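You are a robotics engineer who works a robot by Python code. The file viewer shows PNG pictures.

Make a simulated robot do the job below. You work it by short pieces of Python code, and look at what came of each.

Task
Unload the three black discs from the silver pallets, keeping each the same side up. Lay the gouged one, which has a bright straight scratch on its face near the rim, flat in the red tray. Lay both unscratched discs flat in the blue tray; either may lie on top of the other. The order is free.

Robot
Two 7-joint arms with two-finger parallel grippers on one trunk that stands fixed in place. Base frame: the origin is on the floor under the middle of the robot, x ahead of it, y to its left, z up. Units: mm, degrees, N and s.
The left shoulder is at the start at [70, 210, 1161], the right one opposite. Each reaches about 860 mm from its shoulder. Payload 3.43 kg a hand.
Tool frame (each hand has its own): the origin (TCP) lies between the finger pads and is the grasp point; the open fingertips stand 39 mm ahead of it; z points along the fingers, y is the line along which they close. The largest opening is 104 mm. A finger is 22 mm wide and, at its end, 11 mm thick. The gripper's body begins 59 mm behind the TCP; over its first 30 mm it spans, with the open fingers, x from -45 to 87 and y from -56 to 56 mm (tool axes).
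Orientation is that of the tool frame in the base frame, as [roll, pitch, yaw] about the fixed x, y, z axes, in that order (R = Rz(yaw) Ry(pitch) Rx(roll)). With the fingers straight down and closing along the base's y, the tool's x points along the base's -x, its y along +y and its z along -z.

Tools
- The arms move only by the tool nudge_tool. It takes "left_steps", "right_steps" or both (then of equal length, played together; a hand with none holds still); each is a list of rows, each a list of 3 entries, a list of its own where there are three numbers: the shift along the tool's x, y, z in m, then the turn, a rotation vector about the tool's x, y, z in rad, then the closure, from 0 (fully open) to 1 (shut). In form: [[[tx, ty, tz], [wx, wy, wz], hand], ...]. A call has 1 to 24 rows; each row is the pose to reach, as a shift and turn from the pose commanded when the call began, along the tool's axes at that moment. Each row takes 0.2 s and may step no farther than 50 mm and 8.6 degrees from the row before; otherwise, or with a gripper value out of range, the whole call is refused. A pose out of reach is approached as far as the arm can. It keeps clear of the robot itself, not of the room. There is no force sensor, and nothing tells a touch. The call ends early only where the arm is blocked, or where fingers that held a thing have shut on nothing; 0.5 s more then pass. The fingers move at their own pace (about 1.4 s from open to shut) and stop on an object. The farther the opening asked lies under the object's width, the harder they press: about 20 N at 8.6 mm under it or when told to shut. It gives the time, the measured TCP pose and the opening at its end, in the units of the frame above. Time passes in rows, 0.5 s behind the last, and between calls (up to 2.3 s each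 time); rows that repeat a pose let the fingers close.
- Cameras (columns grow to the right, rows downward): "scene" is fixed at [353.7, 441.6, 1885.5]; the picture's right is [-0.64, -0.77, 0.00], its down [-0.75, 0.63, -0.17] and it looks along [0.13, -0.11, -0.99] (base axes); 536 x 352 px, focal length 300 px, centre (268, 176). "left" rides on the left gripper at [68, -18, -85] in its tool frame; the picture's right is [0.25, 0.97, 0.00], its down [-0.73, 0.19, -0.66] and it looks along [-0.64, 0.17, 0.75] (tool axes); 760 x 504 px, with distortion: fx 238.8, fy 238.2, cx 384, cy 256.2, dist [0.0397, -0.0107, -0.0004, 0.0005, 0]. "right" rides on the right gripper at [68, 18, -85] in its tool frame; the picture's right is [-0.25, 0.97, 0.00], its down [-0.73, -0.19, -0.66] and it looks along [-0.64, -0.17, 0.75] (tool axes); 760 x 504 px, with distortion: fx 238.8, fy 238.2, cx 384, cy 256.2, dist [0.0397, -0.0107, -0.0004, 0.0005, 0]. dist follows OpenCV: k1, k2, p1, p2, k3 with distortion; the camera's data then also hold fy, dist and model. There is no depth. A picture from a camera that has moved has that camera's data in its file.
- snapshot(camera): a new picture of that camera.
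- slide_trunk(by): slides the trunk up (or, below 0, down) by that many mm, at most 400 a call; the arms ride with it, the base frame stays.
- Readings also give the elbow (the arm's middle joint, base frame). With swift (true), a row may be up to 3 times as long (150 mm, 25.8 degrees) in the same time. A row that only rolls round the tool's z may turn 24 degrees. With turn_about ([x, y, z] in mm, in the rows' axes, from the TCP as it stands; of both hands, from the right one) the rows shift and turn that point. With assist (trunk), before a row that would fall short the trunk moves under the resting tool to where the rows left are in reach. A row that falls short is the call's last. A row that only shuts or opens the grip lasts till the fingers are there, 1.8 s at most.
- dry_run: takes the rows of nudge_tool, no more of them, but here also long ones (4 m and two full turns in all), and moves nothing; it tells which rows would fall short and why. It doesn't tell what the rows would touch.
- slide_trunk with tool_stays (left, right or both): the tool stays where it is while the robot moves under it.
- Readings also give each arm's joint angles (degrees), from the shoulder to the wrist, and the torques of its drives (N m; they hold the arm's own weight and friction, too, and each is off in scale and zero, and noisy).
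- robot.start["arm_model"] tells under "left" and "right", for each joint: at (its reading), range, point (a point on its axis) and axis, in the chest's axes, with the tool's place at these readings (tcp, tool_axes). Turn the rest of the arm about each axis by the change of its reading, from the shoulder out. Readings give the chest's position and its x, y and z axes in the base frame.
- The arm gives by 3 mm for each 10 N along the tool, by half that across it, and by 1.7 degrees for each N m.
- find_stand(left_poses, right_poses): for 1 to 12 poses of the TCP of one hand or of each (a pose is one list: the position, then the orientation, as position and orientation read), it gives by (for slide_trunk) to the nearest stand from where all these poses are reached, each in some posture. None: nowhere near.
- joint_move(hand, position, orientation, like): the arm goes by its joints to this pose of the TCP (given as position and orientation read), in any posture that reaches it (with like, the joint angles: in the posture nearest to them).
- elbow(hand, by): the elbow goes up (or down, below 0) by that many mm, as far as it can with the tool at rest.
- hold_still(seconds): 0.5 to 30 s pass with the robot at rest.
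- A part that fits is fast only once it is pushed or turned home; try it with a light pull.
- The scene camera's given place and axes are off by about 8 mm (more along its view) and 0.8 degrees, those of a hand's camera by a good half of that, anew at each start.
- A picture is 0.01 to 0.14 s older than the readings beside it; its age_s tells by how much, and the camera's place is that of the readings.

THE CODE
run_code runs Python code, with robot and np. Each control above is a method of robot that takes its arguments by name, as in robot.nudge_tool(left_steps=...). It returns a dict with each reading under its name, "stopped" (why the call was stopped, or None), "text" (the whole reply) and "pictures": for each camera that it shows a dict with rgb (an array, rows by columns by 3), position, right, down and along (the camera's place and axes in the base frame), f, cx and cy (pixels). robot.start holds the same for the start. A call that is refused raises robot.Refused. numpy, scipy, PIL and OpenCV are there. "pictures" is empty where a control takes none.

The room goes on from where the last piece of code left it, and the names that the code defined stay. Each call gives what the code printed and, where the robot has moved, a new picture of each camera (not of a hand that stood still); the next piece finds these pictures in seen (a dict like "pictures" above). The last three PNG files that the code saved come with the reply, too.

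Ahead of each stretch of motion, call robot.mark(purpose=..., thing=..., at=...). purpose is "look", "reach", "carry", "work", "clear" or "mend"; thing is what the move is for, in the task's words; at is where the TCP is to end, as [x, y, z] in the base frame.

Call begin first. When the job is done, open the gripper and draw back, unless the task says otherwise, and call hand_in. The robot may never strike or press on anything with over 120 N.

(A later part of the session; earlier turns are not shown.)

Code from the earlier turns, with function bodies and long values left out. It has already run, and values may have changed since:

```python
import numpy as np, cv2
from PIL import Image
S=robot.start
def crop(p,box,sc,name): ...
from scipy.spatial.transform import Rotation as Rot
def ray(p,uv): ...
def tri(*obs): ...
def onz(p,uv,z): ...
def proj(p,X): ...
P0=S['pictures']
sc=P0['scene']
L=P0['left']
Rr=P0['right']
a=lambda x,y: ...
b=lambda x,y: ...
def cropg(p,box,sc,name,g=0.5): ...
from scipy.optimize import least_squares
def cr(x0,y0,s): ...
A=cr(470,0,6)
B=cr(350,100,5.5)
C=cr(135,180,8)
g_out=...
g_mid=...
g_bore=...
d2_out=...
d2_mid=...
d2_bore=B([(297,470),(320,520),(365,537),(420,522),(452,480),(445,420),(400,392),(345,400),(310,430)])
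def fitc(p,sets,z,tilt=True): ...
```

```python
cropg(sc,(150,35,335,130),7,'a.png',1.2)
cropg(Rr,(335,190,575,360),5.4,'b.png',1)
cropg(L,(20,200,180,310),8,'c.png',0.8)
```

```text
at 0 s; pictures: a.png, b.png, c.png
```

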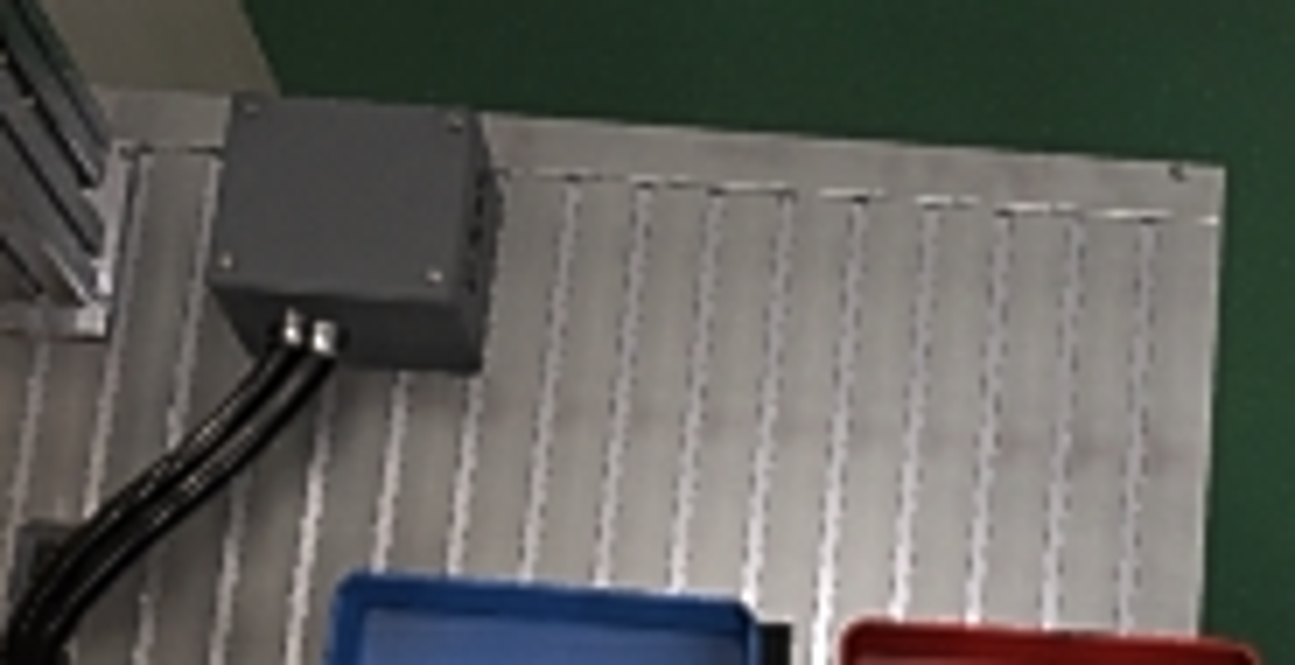

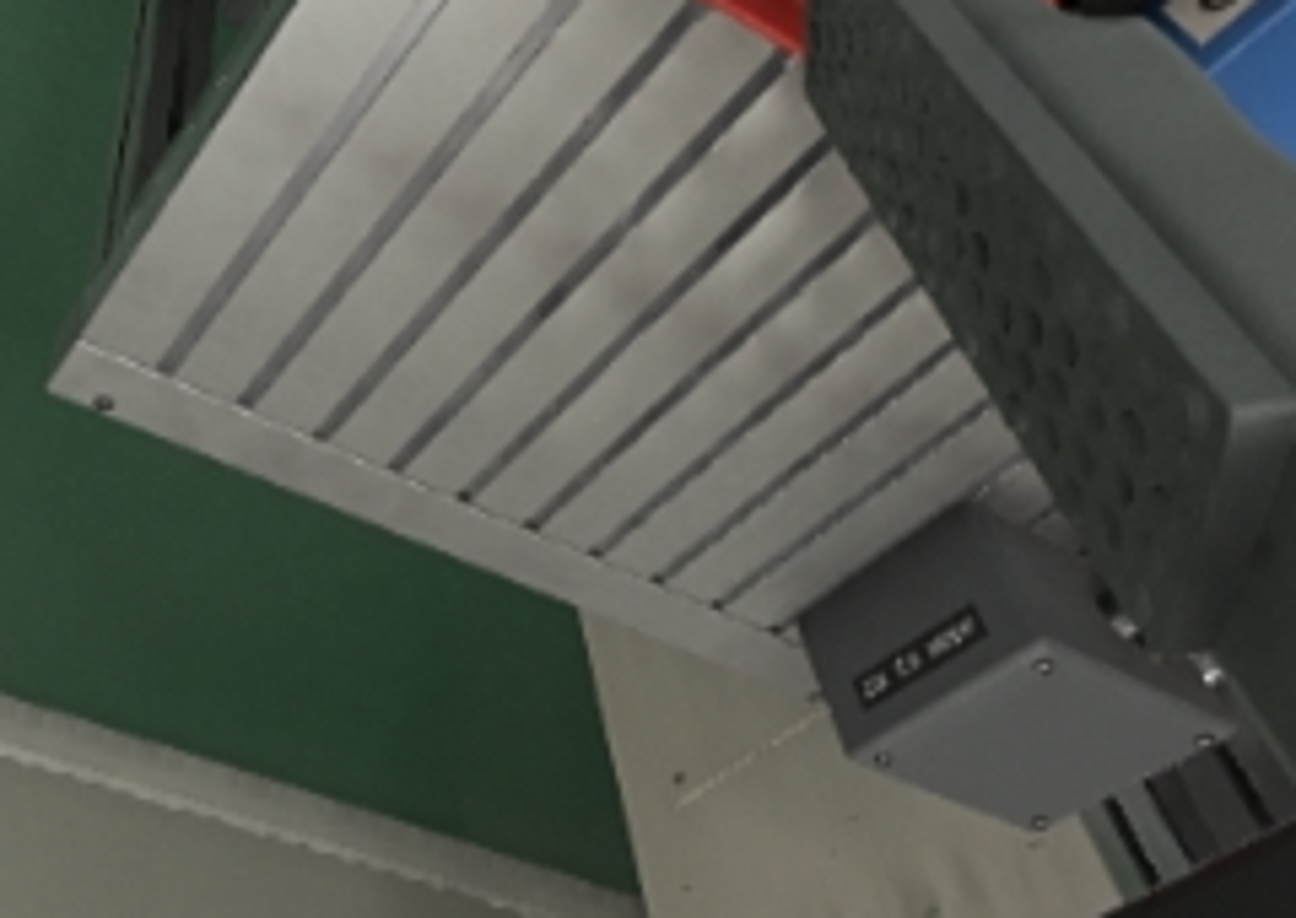

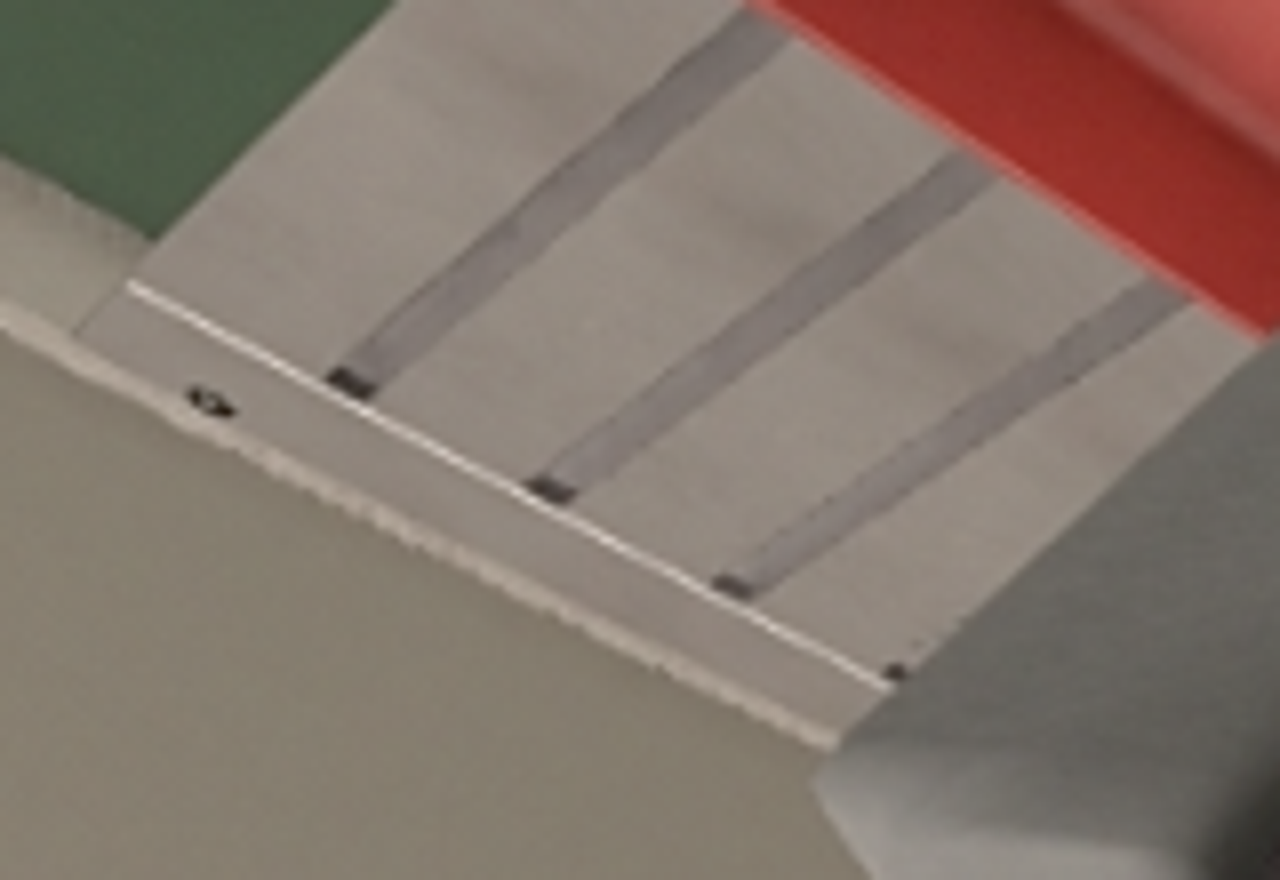

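```python
def adj(p,e):
    q=dict(p);M=np.array([p['right'],p['down'],p['along']],float).T
    U,_,Vt=np.linalg.svd(M);M=U@Vt
    q['position']=np.array(p['position'],float)+M@e[:3]
    M2=M@Rot.from_rotvec(np.radians(e[3:6])).as_matrix()
    q['right'],q['down'],q['along']=M2.T
    return q
PIC={'s0':('scene',sc),'l0':('left',L),'r0':('right',Rr)}
OBS=[];ZG={};CIR=[]
def ob(name,zg,**kw):
    if zg: ZG[name]=zg
    for k,v in kw.items(): OBS.append((name,k,np.array(v,float).ravel()))
D=cr(150,35,7);E=cr(335,190,5.4);F=cr(20,200,8);G=cr(30,30,3.4);H=cr(390,0,3.4);I=cr(180,100,8)
o1=lambda f,x,y:f([(x,y)])[0]
ob('bR_bl','pal',s0=o1(C,624,1090),l0=o1(A,990,728))
ob('bL_br','pal',s0=o1(C,485,1078),l0=o1(A,970,959))
ob('bL_bl','pal',s0=o1(C,51,1037),l0=b(1024,883))
ob('bR_tl','pal',s0=o1(C,728,152),l0=o1(B,157,782),r0=o1(H,1176,302))
ob('bL_tr','pal',s0=o1(C,598,143),l0=o1(B,238,888),r0=o1(H,1226,385))
ob('bR_tr','pal',s0=o1(C,1138,187),l0=o1(G,962,425))
ob('post1','post',s0=o1(C,635,844),l0=o1(A,545,1031))
ob('post2','post',s0=o1(C,392,844),l0=b(835,800))
ob('post3','post',s0=o1(C,116,778),l0=b(815,976))
ob('scr1','tab',s0=o1(C,281,1163),l0=b(1130,673))
ob('scr2','tab',s0=a(83,1102),l0=b(1091,934))
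ob('scr3','tab',s0=o1(D,1179,172),l0=o1(F,210,403),r0=o1(E,104,404))
ob('tc','tab',s0=o1(D,1225,169),l0=o1(F,76,335),r0=o1(E,48,387))
ob('tc2','tab',s0=o1(D,1222,221),l0=o1(F,126,284),r0=o1(E,81,340))
ob('sl1','tab',s0=o1(D,1149,216),l0=o1(F,345,397),r0=o1(E,166,375))
ob('sl2','tab',s0=o1(D,1077,212),l0=o1(F,543,503),r0=o1(E,245,407))
ob('sl3','tab',s0=o1(D,1004,207),l0=o1(F,726,600),r0=o1(E,322,439))
ob('sl5','tab',s0=o1(D,860,197),r0=o1(E,464,499))
ob('sl8','tab',s0=o1(D,645,182),r0=o1(E,657,582))
ob('bx1','box',s0=o1(D,456,121),r0=o1(E,883,760))
ob('bx2','box',s0=o1(D,434,275),r0=o1(E,1044,665))
ob('bx3','box',s0=o1(D,226,261),r0=o1(E,1205,740))
ob('bx4','box',s0=o1(D,251,108),r0=o1(E,1040,823))
ob('red_br','redrim',s0=o1(I,1176,706),l0=o1(G,395,82))
ob('red_tr','redrim',s0=o1(I,1192,221),l0=o1(G,101,432),r0=o1(H,64,510))
ob('red_bl','redrim',s0=o1(I,698,681),r0=o1(H,874,245))
ob('blue_br','bluerim',s0=o1(I,578,662),l0=o1(G,978,708),r0=o1(H,1010,347))
ob('blue_bl','bluerim',s0=o1(I,93,622),l0=o1(G,1200,932),r0=o1(H,1218,612))
ob('blue_tl','bluerim',s0=o1(I,154,141),l0=o1(G,938,1036))
ob('mat_br','mat',s0=o1(I,618,698),l0=o1(G,992,612),r0=o1(H,893,274))
CIR+=[('G','out','l0',g_out),('G','mid','l0',g_mid),('G','bore','l0',g_bore),('D2','out','l0',d2_out),('D2','mid','l0',d2_mid),('D2','bore','l0',d2_bore)]
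CIR+=[('G','out','s0',C([(721,880),(780,730),(920,670),(1060,732),(1120,890),(1060,1045),(920,1103),(830,1080)])),
 ('D2','out','s0',C([(704,440),(760,300),(900,243),(760,580)])),
 ('D3','out','s0',C([(112,310),(170,170),(290,113),(170,450),(270,499)])),
 ('D3','out','l0',B([(360,1100),(400,1165),(470,1202),(560,1217),(680,1195),(760,1150),(600,928),(470,962),(390,1030)])),
 ('D3','bore','l0',B([(537,1092),(560,1064),(600,1054),(636,1078),(615,1108),(575,1119)]))]
STATE={}
def BA(verbose=True,extra=None):
    idx={};x0=[]
    def add(k,v):
        if k not in idx:
            v=np.atleast_1d(STATE.get(k,v));idx[k]=slice(len(x0),len(x0)+len(v));x0.extend(v)
    for c in('scene','left','right'):add('cam_'+c,np.zeros(6))
    for k,(c,p) in PIC.items():
        if c!='scene': add('pic_'+k,np.zeros(6))
    for n,k,uv in OBS:
        X=onz(PIC[k][1],uv,870);add('p_'+n,X[:2]);add('z_'+ZG.get(n,n),[870.])
    for d,r,k,pts in CIR:
        add('c_'+d,onz(PIC[k][1],pts.mean(0),920)[:2]);add('z_'+d,[920.]);add('r_'+r,[{'out':74,'mid':56,'bore':17,'hub':24}[r]])
    def res(x):
        g=lambda k:x[idx[k]];r=[]
        for c,st,sr in(('scene',np.array([6,6,10]),.6),('left',3.,.35),('right',3.,.35)):
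            e=g('cam_'+c);r+=[e[:3]/st,e[3:]/sr]
        cams={}
        for k,(c,p) in PIC.items():
            e=g('cam_'+c)
            if c!='scene':
                e2=g('pic_'+k);r+=[e2[:3]/.4,e2[3:]/.08];e=e+e2
            cams[k]=adj(p,e)
        for k in PIC:
            os_=[o for o in OBS if o[1]==k]
            if not os_: continue
            X=np.array([np.r_[g('p_'+n),g('z_'+ZG.get(n,n))] for n,_,_ in os_])
            w=np.array([.5 if n.startswith(('red','blue','mat')) else 1 for n,_,_ in os_])[:,None]
            r.append(((proj(cams[k],X)-np.array([o[2] for o in os_]))*w).ravel()/.4)
        for (d,rr,k,pts),nn in zip(CIR,NN):
            p=cams[k];dd=nn@np.array([p['right'],p['down'],p['along']]);z=g('z_'+d)[0];o=p['position']
            X=o+dd*((z-o[2])/dd[:,2])[:,None];c=np.r_[g('c_'+d),z];v=X-c;n_=np.linalg.norm(v,axis=1)
            rad=g('r_'+rr)[0];u=v/n_[:,None];t=np.stack([-u[:,1],u[:,0],0*u[:,0]],1)
            Y=c+u*rad;pp=proj(p,np.vstack([Y,Y+t]));p1=pp[:len(Y)];tt=pp[len(Y):]-p1;tt/=np.linalg.norm(tt,axis=1)[:,None]
            e=pts-p1;r.append((e[:,0]*tt[:,1]-e[:,1]*tt[:,0])/.6)
        if extra: r.append(np.atleast_1d(extra(g)))
        return np.concatenate(r)
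    NN=[]
    for d,rr,k,pts in CIR:
        p=dict(PIC[k][1]);p.update(right=[1,0,0],down=[0,1,0],along=[0,0,1]);NN.append(np.array([ray(p,uv)[1] for uv in pts]))
    s=least_squares(res,np.array(x0,float),loss='soft_l1',f_scale=2,x_scale='jac')
    sd=np.sqrt(np.diag(np.linalg.pinv(s.jac.T@s.jac)))
    for k in idx:
        STATE[k]=s.x[idx[k]]
        if verbose and not k.startswith(('p_',)) or verbose==2: print(k,STATE[k].round(2),'+-',sd[idx[k]].round(2))
    print('rms',np.sqrt(np.mean(s.fun**2)),'max',abs(s.fun).max())
BA(2)
```

```text
cam_scene [-6.05  4.01 -3.89  0.7  -0.45  0.23] +- [4.54 4.81 7.02 0.27 0.26 0.24]
cam_left [-1.74  2.67 -1.27  0.01  0.25  0.2 ] +- [2.78 2.68 2.36 0.18 0.19 0.2 ]
cam_right [-0.7  -3.22  1.15 -0.15  0.14 -0.1 ] +- [2.75 2.84 2.39 0.23 0.25 0.21]
pic_l0 [-0.03  0.04 -0.02  0.    0.01  0.01] +- [0.4  0.4  0.4  0.08 0.08 0.08]
pic_r0 [-0.01 -0.05  0.02 -0.01  0.01 -0.  ] +- [0.4  0.4  0.4  0.08 0.08 0.08]
p_bR_bl [270.34 768.12] +- [3.38 5.76]
z_pal [849.39] +- [4.92]
p_bL_br [310.15 808.11] +- [3.4 6.2]
p_bL_bl [436.74 934.52] +- [3.89 7.68]
p_bR_tl [540.57 496.54] +- [3.7  3.44]
p_bL_tr [580.48 536.19] +- [4.05 3.79]
p_bR_tr [413.95 369.97] +- [2.89 2.68]
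p_post1 [341.82 698.42] +- [3.09 5.05]
z_post [881.41] +- [4.75]
p_post2 [404.9  772.34] +- [3.37 5.85]
p_post3 [496.87 842.08] +- [3.92 6.67]
p_scr1 [337.48 899.18] +- [3.65 7.27]
z_tab [831.53] +- [5.11]
p_scr2 [ 464.6  1026.24] +- [4.25 8.82]
p_scr3 [ 734.97 -113.72] +- [5.79 5.2 ]
p_tc [ 719.38 -132.89] +- [5.67 5.37]
p_tc2 [ 697.71 -110.93] +- [5.41 5.12]
p_sl1 [725.35 -82.11] +- [5.63 4.88]
p_sl2 [752.97 -54.05] +- [5.86 4.67]
p_sl3 [781.13 -25.89] +- [6.12 4.48]
p_sl5 [836.55  30.6 ] +- [6.73 4.15]
p_sl8 [920.91 114.81] +- [7.58 3.86]
p_bx1 [964.22 194.12] +- [7.56 3.58]
z_box [916.93] +- [4.56]
p_bx2 [904.05 255.41] +- [6.82 3.33]
p_bx3 [979.19 330.25] +- [7.59 3.65]
p_bx4 [1038.7  269.2] +- [8.33 3.76]
p_red_br [348.05 204.78] +- [2.76 2.8 ]
z_redrim [872.21] +- [4.56]
p_red_tr [495.86  58.26] +- [3.41 3.37]
p_red_bl [483.93 354.75] +- [3.23 3.01]
p_blue_br [522.15 394.09] +- [3.42 2.88]
z_bluerim [896.09] +- [4.46]
p_blue_bl [661.48 535.74] +- [4.69 4.03]
p_blue_tl [814.89 388.52] +- [6.46 3.63]
p_mat_br [503.92 388.16] +- [3.39 2.93]
z_mat [843.66] +- [4.9]
c_G [259.   616.57] +- [3.   4.21]
z_G [904.3] +- [4.57]
r_out [78.6] +- [0.92]
r_mid [59.77] +- [0.71]
r_bore [18.15] +- [0.26]
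c_D2 [395.67 514.21] +- [2.87 3.39]
z_D2 [905.94] +- [4.58]
c_D3 [595.58 666.32] +- [4.35 4.95]
z_D3 [902.18] +- [4.72]
rms 0.6840778454237949 max 2.796841523220321
at 0 s; pictures: none, as the robot has not moved
```

```python
def cam(k): 
    c,p=PIC[k];return adj(p,STATE['cam_'+c]+STATE.get('pic_'+k,np.zeros(6)))
s0,l0,r0=cam('s0'),cam('l0'),cam('r0')
cG=STATE['c_G']
def az(X,c): v=X[:2]-c;return round(float(np.degrees(np.arctan2(v[1],v[0]))),1),round(float(np.linalg.norm(v)),1)
for n,s,l in [('pinA',o1(C,790,700),o1(A,210,967)),('pinB',o1(C,748,1072),o1(A,1040,548)),('pin L',o1(C,228,992),b(1012,843))]:
    X,e=tri((s0,s),(l0,l));print(n,X,e,az(X,cG))
for uv in A([(470,945),(950,615)]): print('gouge',az(onz(l0,uv,904),cG))
print('handle',tri((s0,o1(C,668,690)),(l0,o1(B,880,480))))
def Rof(o): return Rot.from_euler('xyz',o,degrees=True).as_matrix()
R0=Rof(S['left_orientation']);T0=np.array(S['left_position'])
im=(255*(L['rgb']/255.)**.6).astype(np.uint8);im=cv2.resize(im,None,fx=5,fy=5,interpolation=cv2.INTER_CUBIC)
for sy in(-1,1):
    for x in(-11,11):
        for y in(52,63):
            for z in (39,20,0,-20):
                uv=proj(L,T0+R0@np.array([x,sy*y,z]))[0];cv2.circle(im,tuple(((uv+.5)*5).astype(int)),3,(255,0,0) if y==52 else (0,255,0),-1)
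Image.fromarray(im).crop((600,700,1600,1700)).save('a.png');Image.fromarray(im).crop((2200,950,3200,1950)).save('b.png')
```

```text
pinA [345.3 613.7 890.4] [0.1, 0.1] (-1.9, 86.3)
pinB [246.6 715.2 887. ] [0.2, 0.2] (97.2, 99.4)
pin L [402.  853.  889.6] [0.2, 0.2] (58.8, 276.3)
gouge (28.6, 76.6)
gouge (89.7, 77.7)
handle (array([380.3, 652.6, 871.8]), [0.3, 0.3])
at 0 s; pictures: a.png, b.png
```

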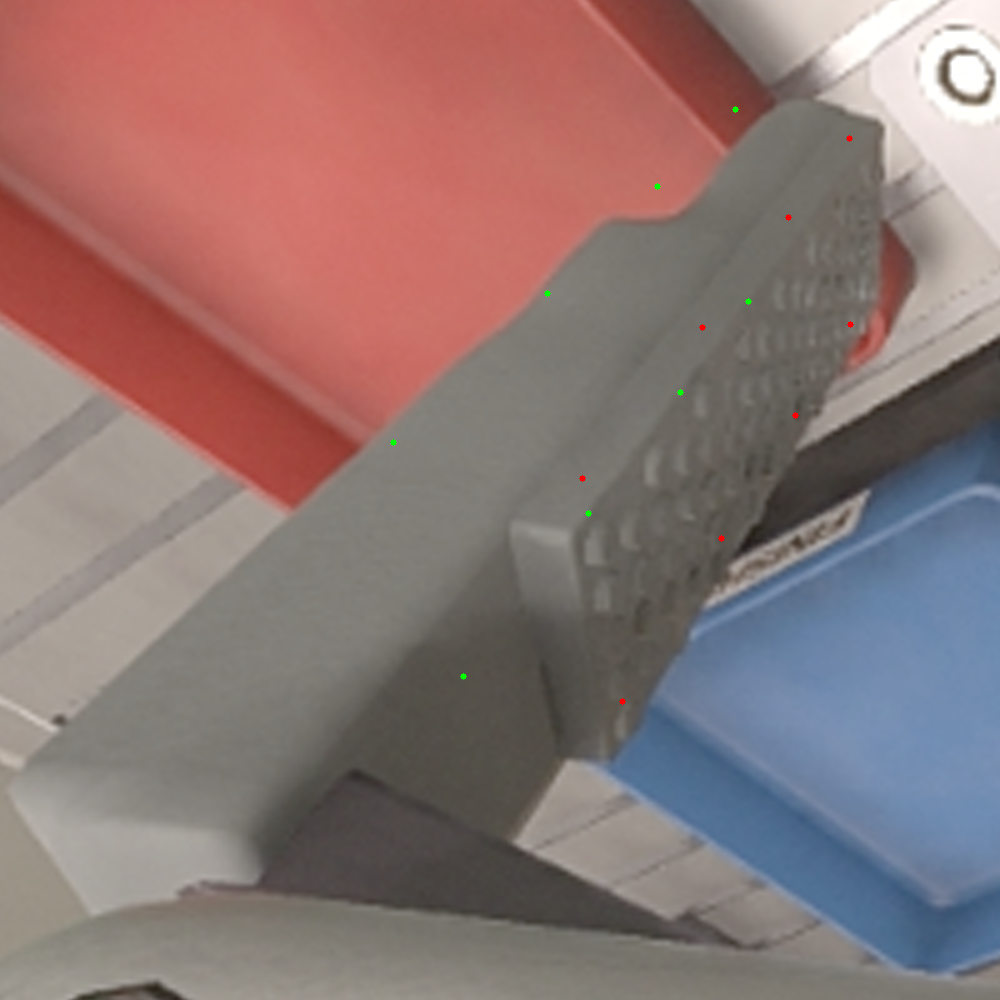

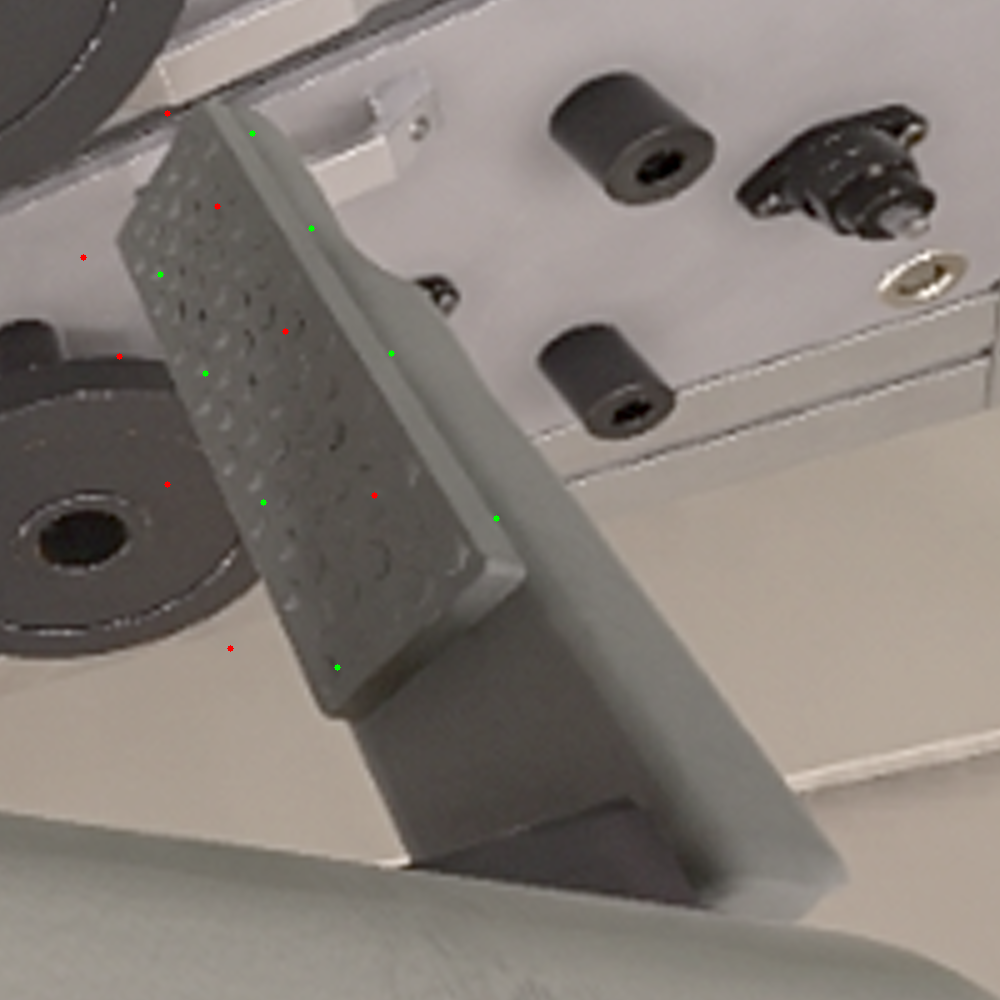

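```python
Fa=cr(120,140,5);Fb=cr(440,190,5)
fuv=np.vstack([Fa([(884,125),(882,310),(577,535),(612,762)]),Fb([(205,100),(115,240),(487,565),(325,717)])])
Ltool=dict(L);Ltool['position']=R0.T@(np.array(L['position'])-T0)
for k in('right','down','along'):Ltool[k]=R0.T@np.array(L[k])
print(Ltool['position'],Ltool['right'],Ltool['down'],Ltool['along'])
def fres(e,w,zr,hw=52,zt=39):
    X=np.array([[sx*w,sy*hw,z] for sy in(-1,1) for z in(zt,zr) for sx in(1,-1)])
    return (proj(adj(Ltool,e),X)-fuv).ravel()
s=least_squares(lambda q:np.r_[fres(q[:6],q[6],q[7])/1.,q[:3]/3,q[3:6]/.35,(q[6]-11)/.7],np.r_[np.zeros(6),11,-25])
print(s.x.round(2),s.fun.round(1))
fw,fzr=s.x[6:8]
extra=lambda g:fres(g('cam_left'),fw,fzr)/1.5
BA(True,extra)
```

```text
[ 68.79419365 -16.9468619  -84.13092648] [2.53192872e-01 9.67502862e-01 7.95214214e-04] [-0.72780638  0.19105068 -0.65867898] [-0.63733123  0.16611342  0.75239111]
[-4.080e+00  2.030e+00  1.370e+00  2.300e-01  1.000e-02  9.000e-02
  1.062e+01 -2.835e+01] [ 0.2 -0.3  0.  -0.6 -0.8  0.4  0.8  0.3  0.   0.1  0.9  0.5 -0.1 -0.2
 -0.8 -0.2 -1.4  0.7  0.5  0.6  0.   0.3 -0.5]
cam_scene [-6.13  4.09  1.07  0.81 -0.37  0.2 ] +- [4.19 4.65 5.89 0.26 0.25 0.2 ]
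cam_left [-4.52  1.75  1.36  0.07  0.21  0.15] +- [0.44 0.38 0.39 0.17 0.17 0.15]
cam_right [-1.22 -3.41  3.07 -0.15  0.03 -0.15] +- [2.64 2.37 1.91 0.22 0.24 0.18]
pic_l0 [-0.01  0.06 -0.05 -0.01  0.02  0.02] +- [0.4  0.4  0.4  0.08 0.08 0.08]
pic_r0 [-0.02 -0.05  0.05 -0.01  0.   -0.01] +- [0.4  0.4  0.4  0.08 0.08 0.08]
z_pal [847.85] +- [3.43]
z_post [879.6] +- [3.25]
z_tab [829.93] +- [3.52]
z_box [915.16] +- [3.02]
z_redrim [870.88] +- [3.02]
z_bluerim [894.48] +- [3.]
z_mat [842.4] +- [3.48]
c_G [260.55 613.16] +- [1.05 2.03]
z_G [902.64] +- [3.07]
r_out [78.3] +- [0.81]
r_mid [59.54] +- [0.63]
r_bore [18.08] +- [0.24]
c_D2 [396.73 511.19] +- [1.44 1.16]
z_D2 [904.31] +- [3.15]
c_D3 [596.01 662.86] +- [3.3  2.81]
z_D3 [900.17] +- [3.29]
rms 0.6786634287020092 max 2.8050624175816226
at 0 s; pictures: none, as the robot has not moved
```

```python
from scipy.spatial.transform import Slerp
def Ryaw(phi): # fingers down, tool y at azimuth phi
    y=np.array([np.cos(np.radians(phi)),np.sin(np.radians(phi)),0]);z=np.array([0,0,-1.]);return np.array([np.cross(y,z),y,z]).T
def u(phi): return np.array([np.cos(np.radians(phi)),np.sin(np.radians(phi))])
cur={'T':T0.copy(),'R':R0.copy(),'h':0.}
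def row(T,R,h): return [list(map(float,cur['R'].T@(np.array(T)-cur['T'])/1000)),list(map(float,Rot.from_matrix(cur['R'].T@R).as_rotvec())),float(np.clip(h,0,1))]
def ctr(pre,ks): return (STATE['p_'+pre+ks[0]]+STATE['p_'+pre+ks[1]])/2
cR=ctr('red_',('tr','bl'));cB=ctr('blue_',('br','tl'));print(cR,cB)
cG,c2,c3=STATE['c_G'],STATE['c_D2'],STATE['c_D3']
P=lambda c,a_,z:np.r_[c+46.4*u(a_),z]
plan=[(P(cG,135,987),135),(P(cG,135,926),135),(P(cG,135,990),135),(P(cR,90,990),90),(P(cR,90,880),90),(P(cR,90,980),90),(P(c2,-90,987),90),(P(c2,-90,926),90),(P(c2,-90,987),90),(P(cB,-90,987),90),(P(cB,-90,890),90),(P(cB,-90,987),90),(P(c3,-90,987),90),(P(c3,-90,926),90)]
r=robot.dry_run(left_steps=[row(T,Ryaw(f),.23) for T,f in plan]);print(r['text'])
```

```text
[490.61737078 204.48063778] [668.66122402 388.84392453]
left hand would fall short: row 10, 11, 12, 13, 14 (row 10: joint 1, 2, 5 at its end (1 is at the shoulder); short by 77.0 mm and 0.0 degrees; no clear posture reaches the last pose from here; it does with the tool turned by [30.0, 0.0, 0.0] degrees about the base axes; with assist the robot looks for a place from which the rows are in reach)
at 0 s; pictures: scene
```

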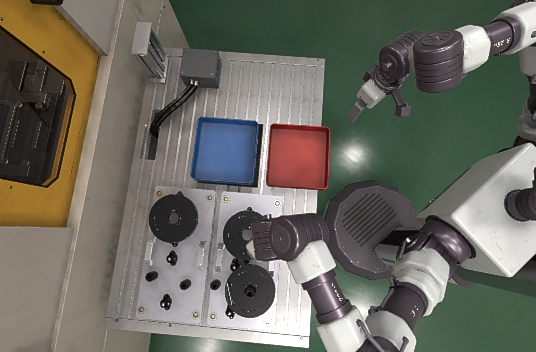

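```python
AM=S['arm_model'];CP=np.array(S['chest position']);CA=np.array(S['chest axes']).T
def FK(q,side='left',dz=0,full=False):
    m=AM[side];R=np.eye(3);t=np.zeros(3);pts=[]
    for i in range(7):
        ax=np.array(m['axis'][i]);p=np.array(m['point'][i]);Ri=Rot.from_rotvec(ax/np.linalg.norm(ax)*np.radians(q[i]-m['at'][i])).as_matrix()
        pts.append(R@p+t);t=R@(p-Ri@p)+t;R=R@Ri
    W=lambda v:CA@v+CP+[0,0,dz]
    T=W(R@np.array(m['tcp'])+t);RR=CA@R@np.array(m['tool_axes']).T
    return (T,RR,[W(p) for p in pts]) if full else (T,RR)
print(FK(S['left_joint angles'])[0])
def IK(T,R,q0,side='left',dz=0,w=0.02,mg=1):
    rg=np.array(AM[side]['range']);q0=np.clip(q0,rg[:,0]+mg+.01,rg[:,1]-mg-.01)
    def f(q):
        t,r=FK(q,side,dz);return np.r_[t-T,300*Rot.from_matrix(r.T@R).as_rotvec(),w*(q-q0)]
    s=least_squares(f,q0,bounds=(rg[:,0]+mg,rg[:,1]-mg),max_nfev=60);return s.x,np.linalg.norm(s.fun[:6])
eul=lambda R:list(map(float,Rot.from_matrix(R).as_euler('xyz',degrees=True)))
pose=lambda T,f:list(map(float,T))+eul(Ryaw(f))
for i,(T,f) in enumerate(plan):
    print(i+1,T.round(),robot.find_stand(left_poses=[pose(T,f)])['text'])
print(robot.find_stand(left_poses=[pose(T,f) for T,f in plan[1:13]])['text'])
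```

```text
[ 341.41626236  453.41270496 1115.0977656 ]
1 [228. 646. 987.] by: 0.0
2 [228. 646. 926.] by: 0.0
3 [228. 646. 990.] by: 0.0
4 [491. 251. 990.] by: 0.0
5 [491. 251. 880.] by: 0.0
6 [491. 251. 980.] by: 0.0
7 [397. 465. 987.] by: 0.0
8 [397. 465. 926.] by: 0.0
9 [397. 465. 987.] by: 0.0
10 [669. 342. 987.] by: 0.0
11 [669. 342. 890.] by: 0.0
12 [669. 342. 987.] by: 0.0
13 [596. 616. 987.] by: None
14 [596. 616. 926.] by: None
by: None
at 0 s; pictures: scene
```

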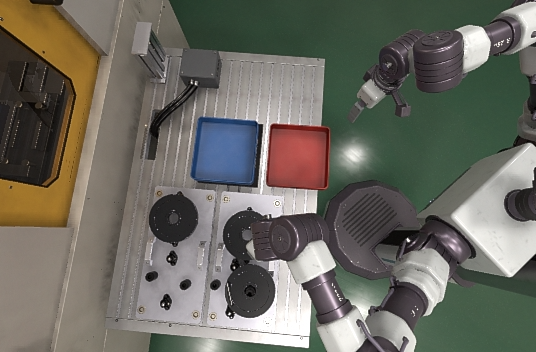

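```python
rng=np.random.default_rng(0);rg=np.array(AM['left']['range'])
q0=np.array(S['left_joint angles'])
for q4 in(2,10,20,30,40,60):
    q=q0.copy();q[3]=q4;T,R,pts=FK(q,full=True);print(q4,np.linalg.norm(pts[5]-pts[1]).round(1))
print(pts[1])
for aa in(-139,-120,-110,180):
  for f in(aa+180,aa):
    print(aa,f,robot.find_stand(left_poses=[pose(P(c3,aa,926),f),pose(P(c3,aa,975),f)])['text'])
T=P(c3,-139,930)
for f in(41,-139):
  sol=[]
  for i in range(25):
    q,e=IK(T,Ryaw(f),rng.uniform(rg[:,0],rg[:,1]))
    sol.append((round(e,1),q.round().tolist(),FK(q,full=True)[2][3].round().tolist()))
  print(f);[print(s_) for s_ in sorted(sol)[:10]]
```

```text
2 603.5
10 605.6
20 604.3
30 598.6
40 588.5
60 555.9
[  70.01980597  209.72853001 1160.87194988]
-139 41 by: None
-139 -139 by: None
-120 60 by: None
-120 -120 by: None
-110 70 by: None
-110 -110 by: None
180 360 by: None
180 180 by: None
41
(np.float64(0.0), [69.0, 39.0, 13.0, 29.0, 3.0, -103.0, -92.0], [336.0, 437.0, 1093.0])
(np.float64(0.0), [69.0, 39.0, 14.0, 29.0, -5.0, -103.0, -86.0], [334.0, 440.0, 1093.0])
(np.float64(0.0), [79.0, 37.0, 4.0, 13.0, 28.0, -95.0, -115.0], [352.0, 427.0, 1136.0])
(np.float64(0.1), [69.0, 39.0, 12.0, 29.0, 3.0, -103.0, -92.0], [336.0, 437.0, 1093.0])
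(np.float64(0.1), [78.0, 43.0, 10.0, 13.0, -29.0, -95.0, -65.0], [326.0, 456.0, 1138.0])
(np.float64(0.1), [81.0, 37.0, 4.0, 9.0, 29.0, -93.0, -115.0], [352.0, 427.0, 1147.0])
(np.float64(0.1), [85.0, 38.0, 4.0, 3.0, 26.0, -89.0, -113.0], [352.0, 428.0, 1165.0])
(np.float64(21.5), [105.0, 39.0, 146.0, 32.0, 49.0, 59.0, 132.0], [333.0, 445.0, 1207.0])
(np.float64(21.5), [105.0, 39.0, 146.0, 32.0, 49.0, 59.0, 132.0], [333.0, 445.0, 1207.0])
(np.float64(21.5), [105.0, 39.0, 146.0, 32.0, 49.0, 59.0, 132.0], [333.0, 445.0, 1207.0])
-139
(np.float64(0.0), [70.0, 40.0, 15.0, 28.0, -9.0, -102.0, 98.0], [332.0, 442.0, 1095.0])
(np.float64(0.0), [71.0, 38.0, 8.0, 26.0, 16.0, -102.0, 77.0], [342.0, 432.0, 1101.0])
(np.float64(0.0), [71.0, 38.0, 9.0, 27.0, 13.0, -102.0, 79.0], [340.0, 433.0, 1098.0])
(np.float64(0.0), [84.0, 43.0, 3.0, 3.0, -26.0, -89.0, 113.0], [328.0, 455.0, 1166.0])
(np.float64(0.0), [84.0, 43.0, 3.0, 3.0, -26.0, -89.0, 113.0], [328.0, 455.0, 1166.0])
(np.float64(0.0), [85.0, 38.0, 4.0, 3.0, 26.0, -89.0, 68.0], [351.0, 428.0, 1166.0])
(np.float64(0.1), [71.0, 40.0, 16.0, 26.0, -15.0, -102.0, 103.0], [330.0, 445.0, 1100.0])
(np.float64(0.1), [73.0, 38.0, 7.0, 23.0, 21.0, -100.0, 72.0], [345.0, 430.0, 1108.0])
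(np.float64(0.1), [78.0, 43.0, 10.0, 13.0, -28.0, -95.0, 115.0], [326.0, 456.0, 1137.0])
(np.float64(21.6), [105.0, 39.0, 146.0, 32.0, 49.0, 59.0, -48.0], [333.0, 445.0, 1207.0])
at 0 s; pictures: scene
```

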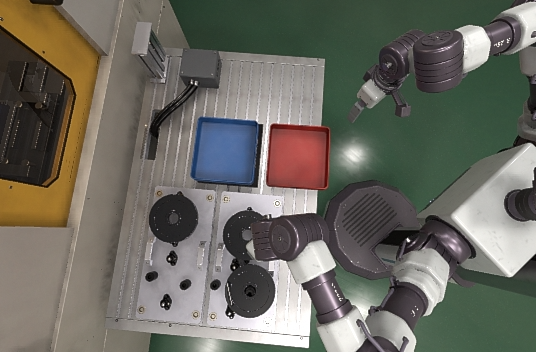

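```python
s0=cam('s0')
print('blue floor',[onz(s0,uv,845)[:2].round() for uv in I([(178,178),(606,210),(121,628)])])
print('red floor',[onz(s0,uv,833)[:2].round() for uv in I([(742,230),(1170,260),(1152,700)])])
def Rl(phi,lean): return Ryaw(phi)@Rot.from_rotvec([0,np.radians(lean),0]).as_matrix()   # lean>0: fingers point toward tool +x
def gp(c,a_,phi,lean,ztip,rad=46.4):
    R=Rl(phi,lean);pt=np.r_[c+rad*u(a_),ztip+8]   # point 8 mm above the tip centre
    return pt-R[:,2]*31,R
def dry(ps):
    t=robot.dry_run(left_steps=[row(T,R,.23) for T,R in ps])['text'];return t[:150]
for dz in(0,60,120,180):
  for a3,ln in((-110,-15),(-90,-15),(-80,-20),(-75,-25)):
    ps=[gp(c2,-90,90,0,950+dz),gp(c3,a3,a3+180,ln,950+dz),gp(c3,a3,a3+180,ln,886+dz)]
    print(dz,'D3',a3,ln,dry(ps))
  for ab,ln in((-165,0),(-135,-10),(-115,-15),(-105,-20),(-100,-25)):
    ps=[gp(c2,-90,90,0,950+dz),gp(cB,ab,ab+180,ln,940+dz),gp(cB,ab,ab+180,ln,850+dz)]
    print(dz,'B',ab,ln,dry(ps))
```

```text
blue floor [array([818., 384.]), array([679., 245.]), array([669., 532.])]
red floor [array([635., 201.]), array([498.,  61.]), array([352., 204.])]
0 D3 -110 -15 every row is in reach
0 D3 -90 -15 every row is in reach
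0 D3 -80 -20 every row is in reach
0 D3 -75 -25 every row is in reach
0 B -165 0 left hand would fall short: row 2, 3 (row 2: joint 1, 2 at its end (1 is at the shoulder); short by 26.0 mm and 8.0 degrees; another posture of the ar
0 B -135 -10 left hand would fall short: row 3 (row 3: joint 1, 2 at its end (1 is at the shoulder); short by 30.0 mm and 0.0 degrees; another posture of the arm r
0 B -115 -15 every row is in reach
0 B -105 -20 every row is in reach
0 B -100 -25 every row is in reach
60 D3 -110 -15 every row is in reach
60 D3 -90 -15 every row is in reach
60 D3 -80 -20 every row is in reach
60 D3 -75 -25 every row is in reach
60 B -165 0 left hand would fall short: row 2, 3 (row 2: joint 2, 5 at its end (1 is at the shoulder); short by 43.0 mm and 13.0 degrees; another posture of the a
60 B -135 -10 left hand would fall short: row 2 (row 2: joint 1, 2, 5 at its end (1 is at the shoulder); short by 5.0 mm and 1.0 degrees; another posture of the arm
60 B -115 -15 every row is in reach
60 B -105 -20 every row is in reach
60 B -100 -25 every row is in reach
120 D3 -110 -15 every row is in reach
120 D3 -90 -15 every row is in reach
120 D3 -80 -20 every row is in reach
120 D3 -75 -25 every row is in reach
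120 B -165 0 left hand would fall short: row 2, 3 (row 2: joint 2, 5 at its end (1 is at the shoulder); short by 79.0 mm and 24.0 degrees; another posture of the a
120 B -135 -10 left hand would fall short: row 2, 3 (row 2: joint 2, 5 at its end (1 is at the shoulder); short by 35.0 mm and 6.0 degrees; another posture of the ar
120 B -115 -15 every row is in reach
120 B -105 -20 every row is in reach
120 B -100 -25 every row is in reach
180 D3 -110 -15 every row is in reach
180 D3 -90 -15 every row is in reach
180 D3 -80 -20 every row is in reach
180 D3 -75 -25 every row is in reach
180 B -165 0 left hand would fall short: row 2, 3 (row 2: joint 2, 5 at its end (1 is at the shoulder); short by 135.0 mm and 41.0 degrees; another posture of the 
180 B -135 -10 left hand would fall short: row 2, 3 (row 2: joint 2, 5 at its end (1 is at the shoulder); short by 89.0 mm and 16.0 degrees; another posture of the a
180 B -115 -15 left hand would fall short: row 2, 3 (row 2: joint 2, 5 at its end (1 is at the shoulder); short by 58.0 mm and 6.0 degrees; another posture of the ar
180 B -105 -20 left hand would fall short: row 2 (row 2: joint 2, 5 at its end (1 is at the shoulder); short by 11.0 mm and 1.0 degrees; another posture of the arm r
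180 B -100 -25 every row is in reach
at 0 s; pictures: scene
```

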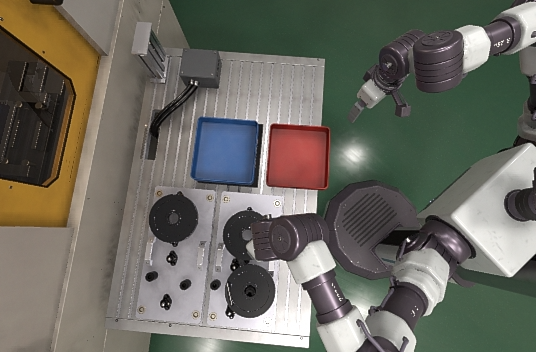

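```python
import re
def dry(ps):
    t=robot.dry_run(left_steps=[row(T,R,.23) for T,R in ps])['text']
    if 'every row' in t: return 'ok'
    return re.search(r'row [\d, ]+',t).group(0)+(re.search(r'short by [\d.]+ mm and [\d.]+',t) or [t])[0]
for dz in(0,40):
 for ln in(-13,-15,-18):
  for ab in(-90,-100,-110,-120):
    out=[]
    for off in(0,10):
        c=cB+off*u(20)
        out.append(dry([gp(c2,-90,90,ln,886+dz),gp(c2,-90,90,ln,930+dz),gp(c,ab,ab+180,ln,925+dz),gp(c,ab,ab+180,ln,850+dz)]))
    print(dz,ln,ab,out)
```

```text
0 -13 -90 ['row 3, 4 short by 9.0 mm and 0.0', 'row 3, 4 short by 18.0 mm and 0.0']
0 -13 -100 ['row 4 short by 56.0 mm and 0.0', 'row 3, 4 short by 7.0 mm and 0.0']
0 -13 -110 ['row 4 short by 26.0 mm and 0.0', 'row 4 short by 55.0 mm and 0.0']
0 -13 -120 ['row 4 short by 10.0 mm and 0.0', 'row 4 short by 28.0 mm and 0.0']
0 -15 -90 ['row 4 short by 63.0 mm and 0.0', 'row 3, 4 short by 9.0 mm and 0.0']
0 -15 -100 ['row 4 short by 27.0 mm and 0.0', 'row 4 short by 47.0 mm and 0.0']
0 -15 -110 ['row 4 short by 6.0 mm and 0.0', 'row 4 short by 25.0 mm and 0.0']
0 -15 -120 ['ok', 'row 4 short by 10.0 mm and 0.0']
0 -18 -90 ['row 4 short by 26.0 mm and 0.0', 'row 4 short by 47.0 mm and 0.0']
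0 -18 -100 ['ok', 'row 4 short by 17.0 mm and 0.0']
0 -18 -110 ['ok', 'ok']
0 -18 -120 ['ok', 'ok']
40 -13 -90 ['row 3, 4 short by 7.0 mm and 0.0', 'row 3, 4 short by 17.0 mm and 0.0']
40 -13 -100 ['row 4 short by 10.0 mm and 0.0', 'row 3, 4 short by 6.0 mm and 0.0']
40 -13 -110 ['ok', 'row 4 short by 10.0 mm and 0.0']
40 -13 -120 ['ok', 'ok']
40 -15 -90 ['row 4 short by 25.0 mm and 0.0', 'row 3, 4 short by 7.0 mm and 0.0']
40 -15 -100 ['ok', 'row 4 short by 10.0 mm and 0.0']
40 -15 -110 ['ok', 'ok']
40 -15 -120 ['ok', 'ok']
40 -18 -90 ['ok', 'row 4 short by 8.0 mm and 0.0']
40 -18 -100 ['ok', 'ok']
40 -18 -110 ['ok', 'ok']
40 -18 -120 ['ok', 'ok']
at 0 s; pictures: scene
```

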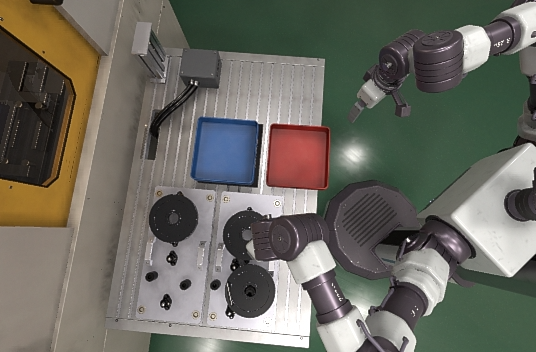

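```python
for dz in(40,55,70):
 for ln in(-13,-15,-17):
  out=[]
  for ab in(-100,-107,-115,-150,-165):
    c=cB+4*u(45)
    ps=[gp(cG,135,135,0,945+dz),gp(cG,135,135,0,886+dz),gp(cG,135,135,0,935+dz),gp(cR,90,90,0,935+dz),gp(cR,90,90,0,838+dz),gp(cR,90,90,0,935+dz),
     gp(c2,-100,80,ln,945+dz),gp(c2,-100,80,ln,886+dz),gp(c2,-100,80,ln,930+dz),gp(c,ab,ab+180,ln,925+dz),gp(c,ab,ab+180,ln,850+dz),gp(c,ab,ab+180,ln,930+dz),
     gp(c3,-105,75,ln,940+dz),gp(c3,-105,75,ln,886+dz),gp(c3,-105,75,ln,930+dz),gp(c,ab,ab+180,ln,925+dz),gp(c,ab,ab+180,ln,870+dz)]
    out.append(dry(ps))
  print(dz,ln,out)
```

```text
40 -13 ['row 11, 17 short by 19.0 mm and 0.0', 'ok', 'ok', 'ok', 'row 10, 12, 16 short by 7.0 mm and 2.0']
40 -15 ['ok', 'ok', 'ok', 'ok', 'row 10, 12, 16 short by 6.0 mm and 1.0']
40 -17 ['ok', 'ok', 'ok', 'ok', 'ok']
55 -13 ['row 12 short by 10.0 mm and 0.0', 'ok', 'ok', 'ok', 'row 10, 12, 13, 16, 17 short by 10.0 mm and 2.0']
55 -15 ['ok', 'ok', 'ok', 'ok', 'row 10, 12, 16 short by 8.0 mm and 2.0']
55 -17 ['ok', 'ok', 'ok', 'ok', 'row 10, 12, 16 short by 4.0 mm and 1.0']
70 -13 ['row 12 short by 20.0 mm and 0.0', 'ok', 'ok', 'row 12 short by 13.0 mm and 0.0', 'row 10, 11, 12, 13, 16, 17 short by 16.0 mm and 4.0']
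70 -15 ['ok', 'ok', 'ok', 'ok', 'row 10, 11, 12, 16, 17 short by 11.0 mm and 3.0']
70 -17 ['ok', 'ok', 'ok', 'ok', 'row 10, 12, 16 short by 8.0 mm and 2.0']
at 0 s; pictures: scene
```

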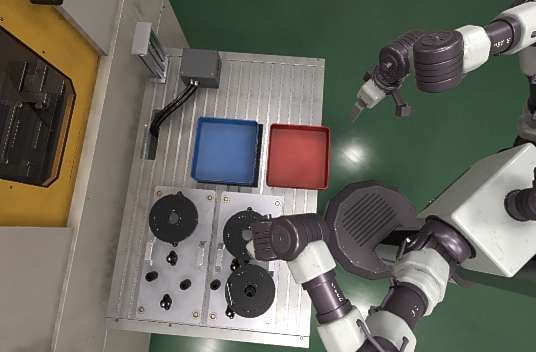

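```python
def rd(r):
    for k in('stopped','time','left_position','left_orientation','left_gripper_width','left_joint angles','left_joint torques','chest position'): print(k,r.get(k))
def mkrows(pts,R1,h1,n,blend=25,rspan=(0,1),hspan=(0,1)):
    pts=[cur['T']]+[np.array(p,float) for p in pts];path=[pts[0]]
    for i in range(1,len(pts)-1):
        d0=pts[i]-pts[i-1];d1=pts[i+1]-pts[i];l0_,l1_=np.linalg.norm(d0),np.linalg.norm(d1)
        p0=pts[i]-d0/l0_*min(blend,l0_/2);p2=pts[i]+d1/l1_*min(blend,l1_/2)
        for t in np.linspace(0,1,12):path.append((1-t)**2*p0+2*t*(1-t)*pts[i]+t*t*p2)
    path.append(pts[-1]);path=np.array(path);sl=np.r_[0,np.cumsum(np.linalg.norm(np.diff(path,axis=0),axis=1)+1e-9)]
    sp=Slerp([0,1],Rot.from_matrix([cur['R'],R1]));rows=[]
    for i in range(1,n+1):
        t=i/n;e=.25*t+.75*(.5-.5*np.cos(np.pi*t))
        T=np.array([np.interp(e*sl[-1],sl,path[:,j]) for j in range(3)])
        fr=np.clip((e-rspan[0])/(rspan[1]-rspan[0]),0,1);fh=np.clip((e-hspan[0])/(hspan[1]-hspan[0]),0,1)
        rows.append(row(T,sp(fr).as_matrix(),cur['h']+(h1-cur['h'])*fh))
    return rows
def go(pts,R1=None,h1=None,n=8,**kw):
    R1=cur['R'] if R1 is None else R1;h1=cur['h'] if h1 is None else h1
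    rows=mkrows(pts,R1,h1,n,**kw)
    t=robot.dry_run(left_steps=rows)['text']
    if 'every row' not in t: raise RuntimeError(t)
    r=robot.nudge_tool(left_steps=rows);cur.update(T=np.array(pts[-1],float),R=R1,h=h1);rd(r)
    print('err',(np.array(r['left_position'])-cur['T']).round(1),np.degrees(Rot.from_matrix(Rof(r['left_orientation'])@R1.T).as_rotvec()).round(2));return r
hw=lambda w:1-w/104
T,R=gp(cG,135,135,0,945)
robot.mark(purpose='reach',thing='gouged black disc',at=list(map(float,T)))
r=robot.slide_trunk(by=-45);rd(r)
cur.update(T=np.array(r['left_position']),R=Rof(r['left_orientation']))
PIC['l1']=('left',robot.snapshot(camera='left')['pictures']['left'])
r=go([T+[0,0,25],T],R,hw(81),n=11,blend=40,rspan=(0,.95),hspan=(0,.8))
```

```text
stopped None
time 1.2
left_position [345.2, 455.9, 1069.4]
left_orientation [-179.9, -0.2, -180.0]
left_gripper_width 104.0
left_joint angles [-0.2, 131.7, 5.7, 113.6, -74.8, 39.6, 121.5]
left_joint torques [6.67, 11.96, 4.77, -4.04, -0.08, -0.22, 0.09]
chest position [1.8, 0.9, 1115.1]
stopped None
time 4.5
left_position [226.0, 645.1, 983.7]
left_orientation [179.8, 0.1, -135.1]
left_gripper_width 80.8
left_joint angles [18.1, 126.4, -41.5, 96.1, -66.6, 31.9, 129.0]
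left_joint torques [2.68, 18.09, 4.88, -3.68, -0.21, -0.11, 0.07]
chest position [2.0, 2.6, 1114.0]
err [-1.7 -0.9 -0.3] [ 0.21  0.07 -0.1 ]
at 5 s; pictures: scene, right, left
```

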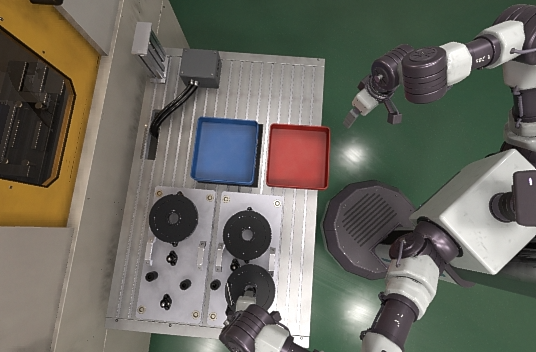

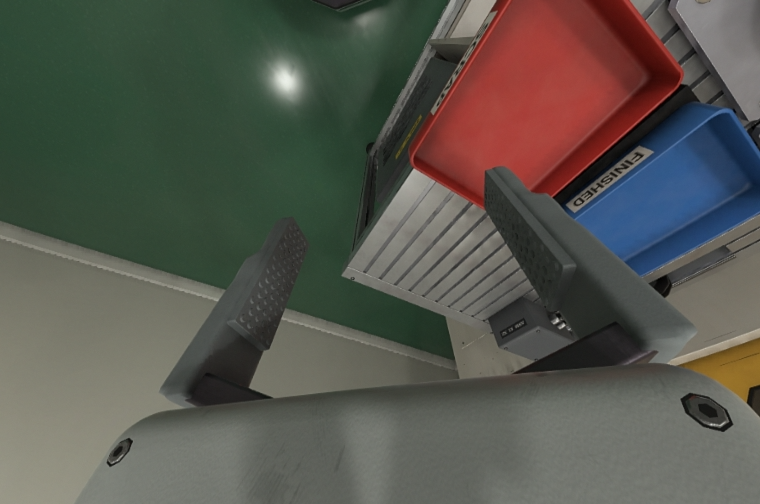

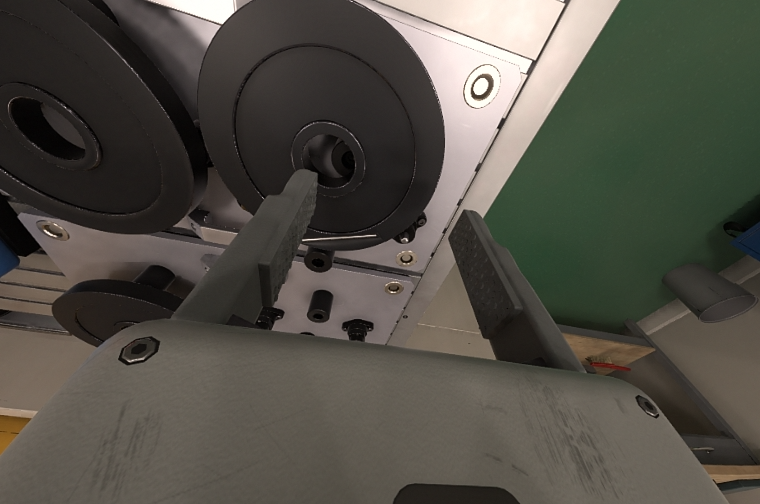

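```python
PIC['l2']=('left',seen['left']);PIC['s1']=('scene',seen['scene']);r2=r
def circ(c,z,r_,n=90): t=np.linspace(0,2*np.pi,n,endpoint=False);return np.c_[c[0]+r_*np.cos(t),c[1]+r_*np.sin(t),np.full(n,z)]
def overlay(k,box,s_,name,g=.55,draw=True,pts=None):
    p=cam(k) if isinstance(k,str) else k
    arr=(255*(p['rgb']/255.)**g).astype(np.uint8)[box[1]:box[3],box[0]:box[2]];im=cv2.resize(arr,None,fx=s_,fy=s_,interpolation=cv2.INTER_CUBIC)
    X=[circ(STATE['c_'+d],STATE['z_'+d][0],STATE['r_'+r_][0],60 if r_!='bore' else 24) for d in('G','D2','D3') for r_ in('out','mid','bore')] if draw else []
    if pts is not None:X.append(pts)
    if X:
      X=np.vstack(X);X=X[(X-p['position'])@p['along']>.35*np.linalg.norm(X-p['position'],axis=1)]
      for uv in proj(p,X): cv2.circle(im,tuple(np.round((uv-box[:2]+.5)*s_).astype(int).tolist()),1,(0,255,0),-1)
    Image.fromarray(im).save(name)
overlay('l2',(185,0,505,260),4,'a.png');overlay('l2',(0,0,240,260),4.5,'b.png');overlay('l2',(250,200,440,350),6,'c.png')
```

```text
at 5 s; pictures: a.png, b.png, c.png
```

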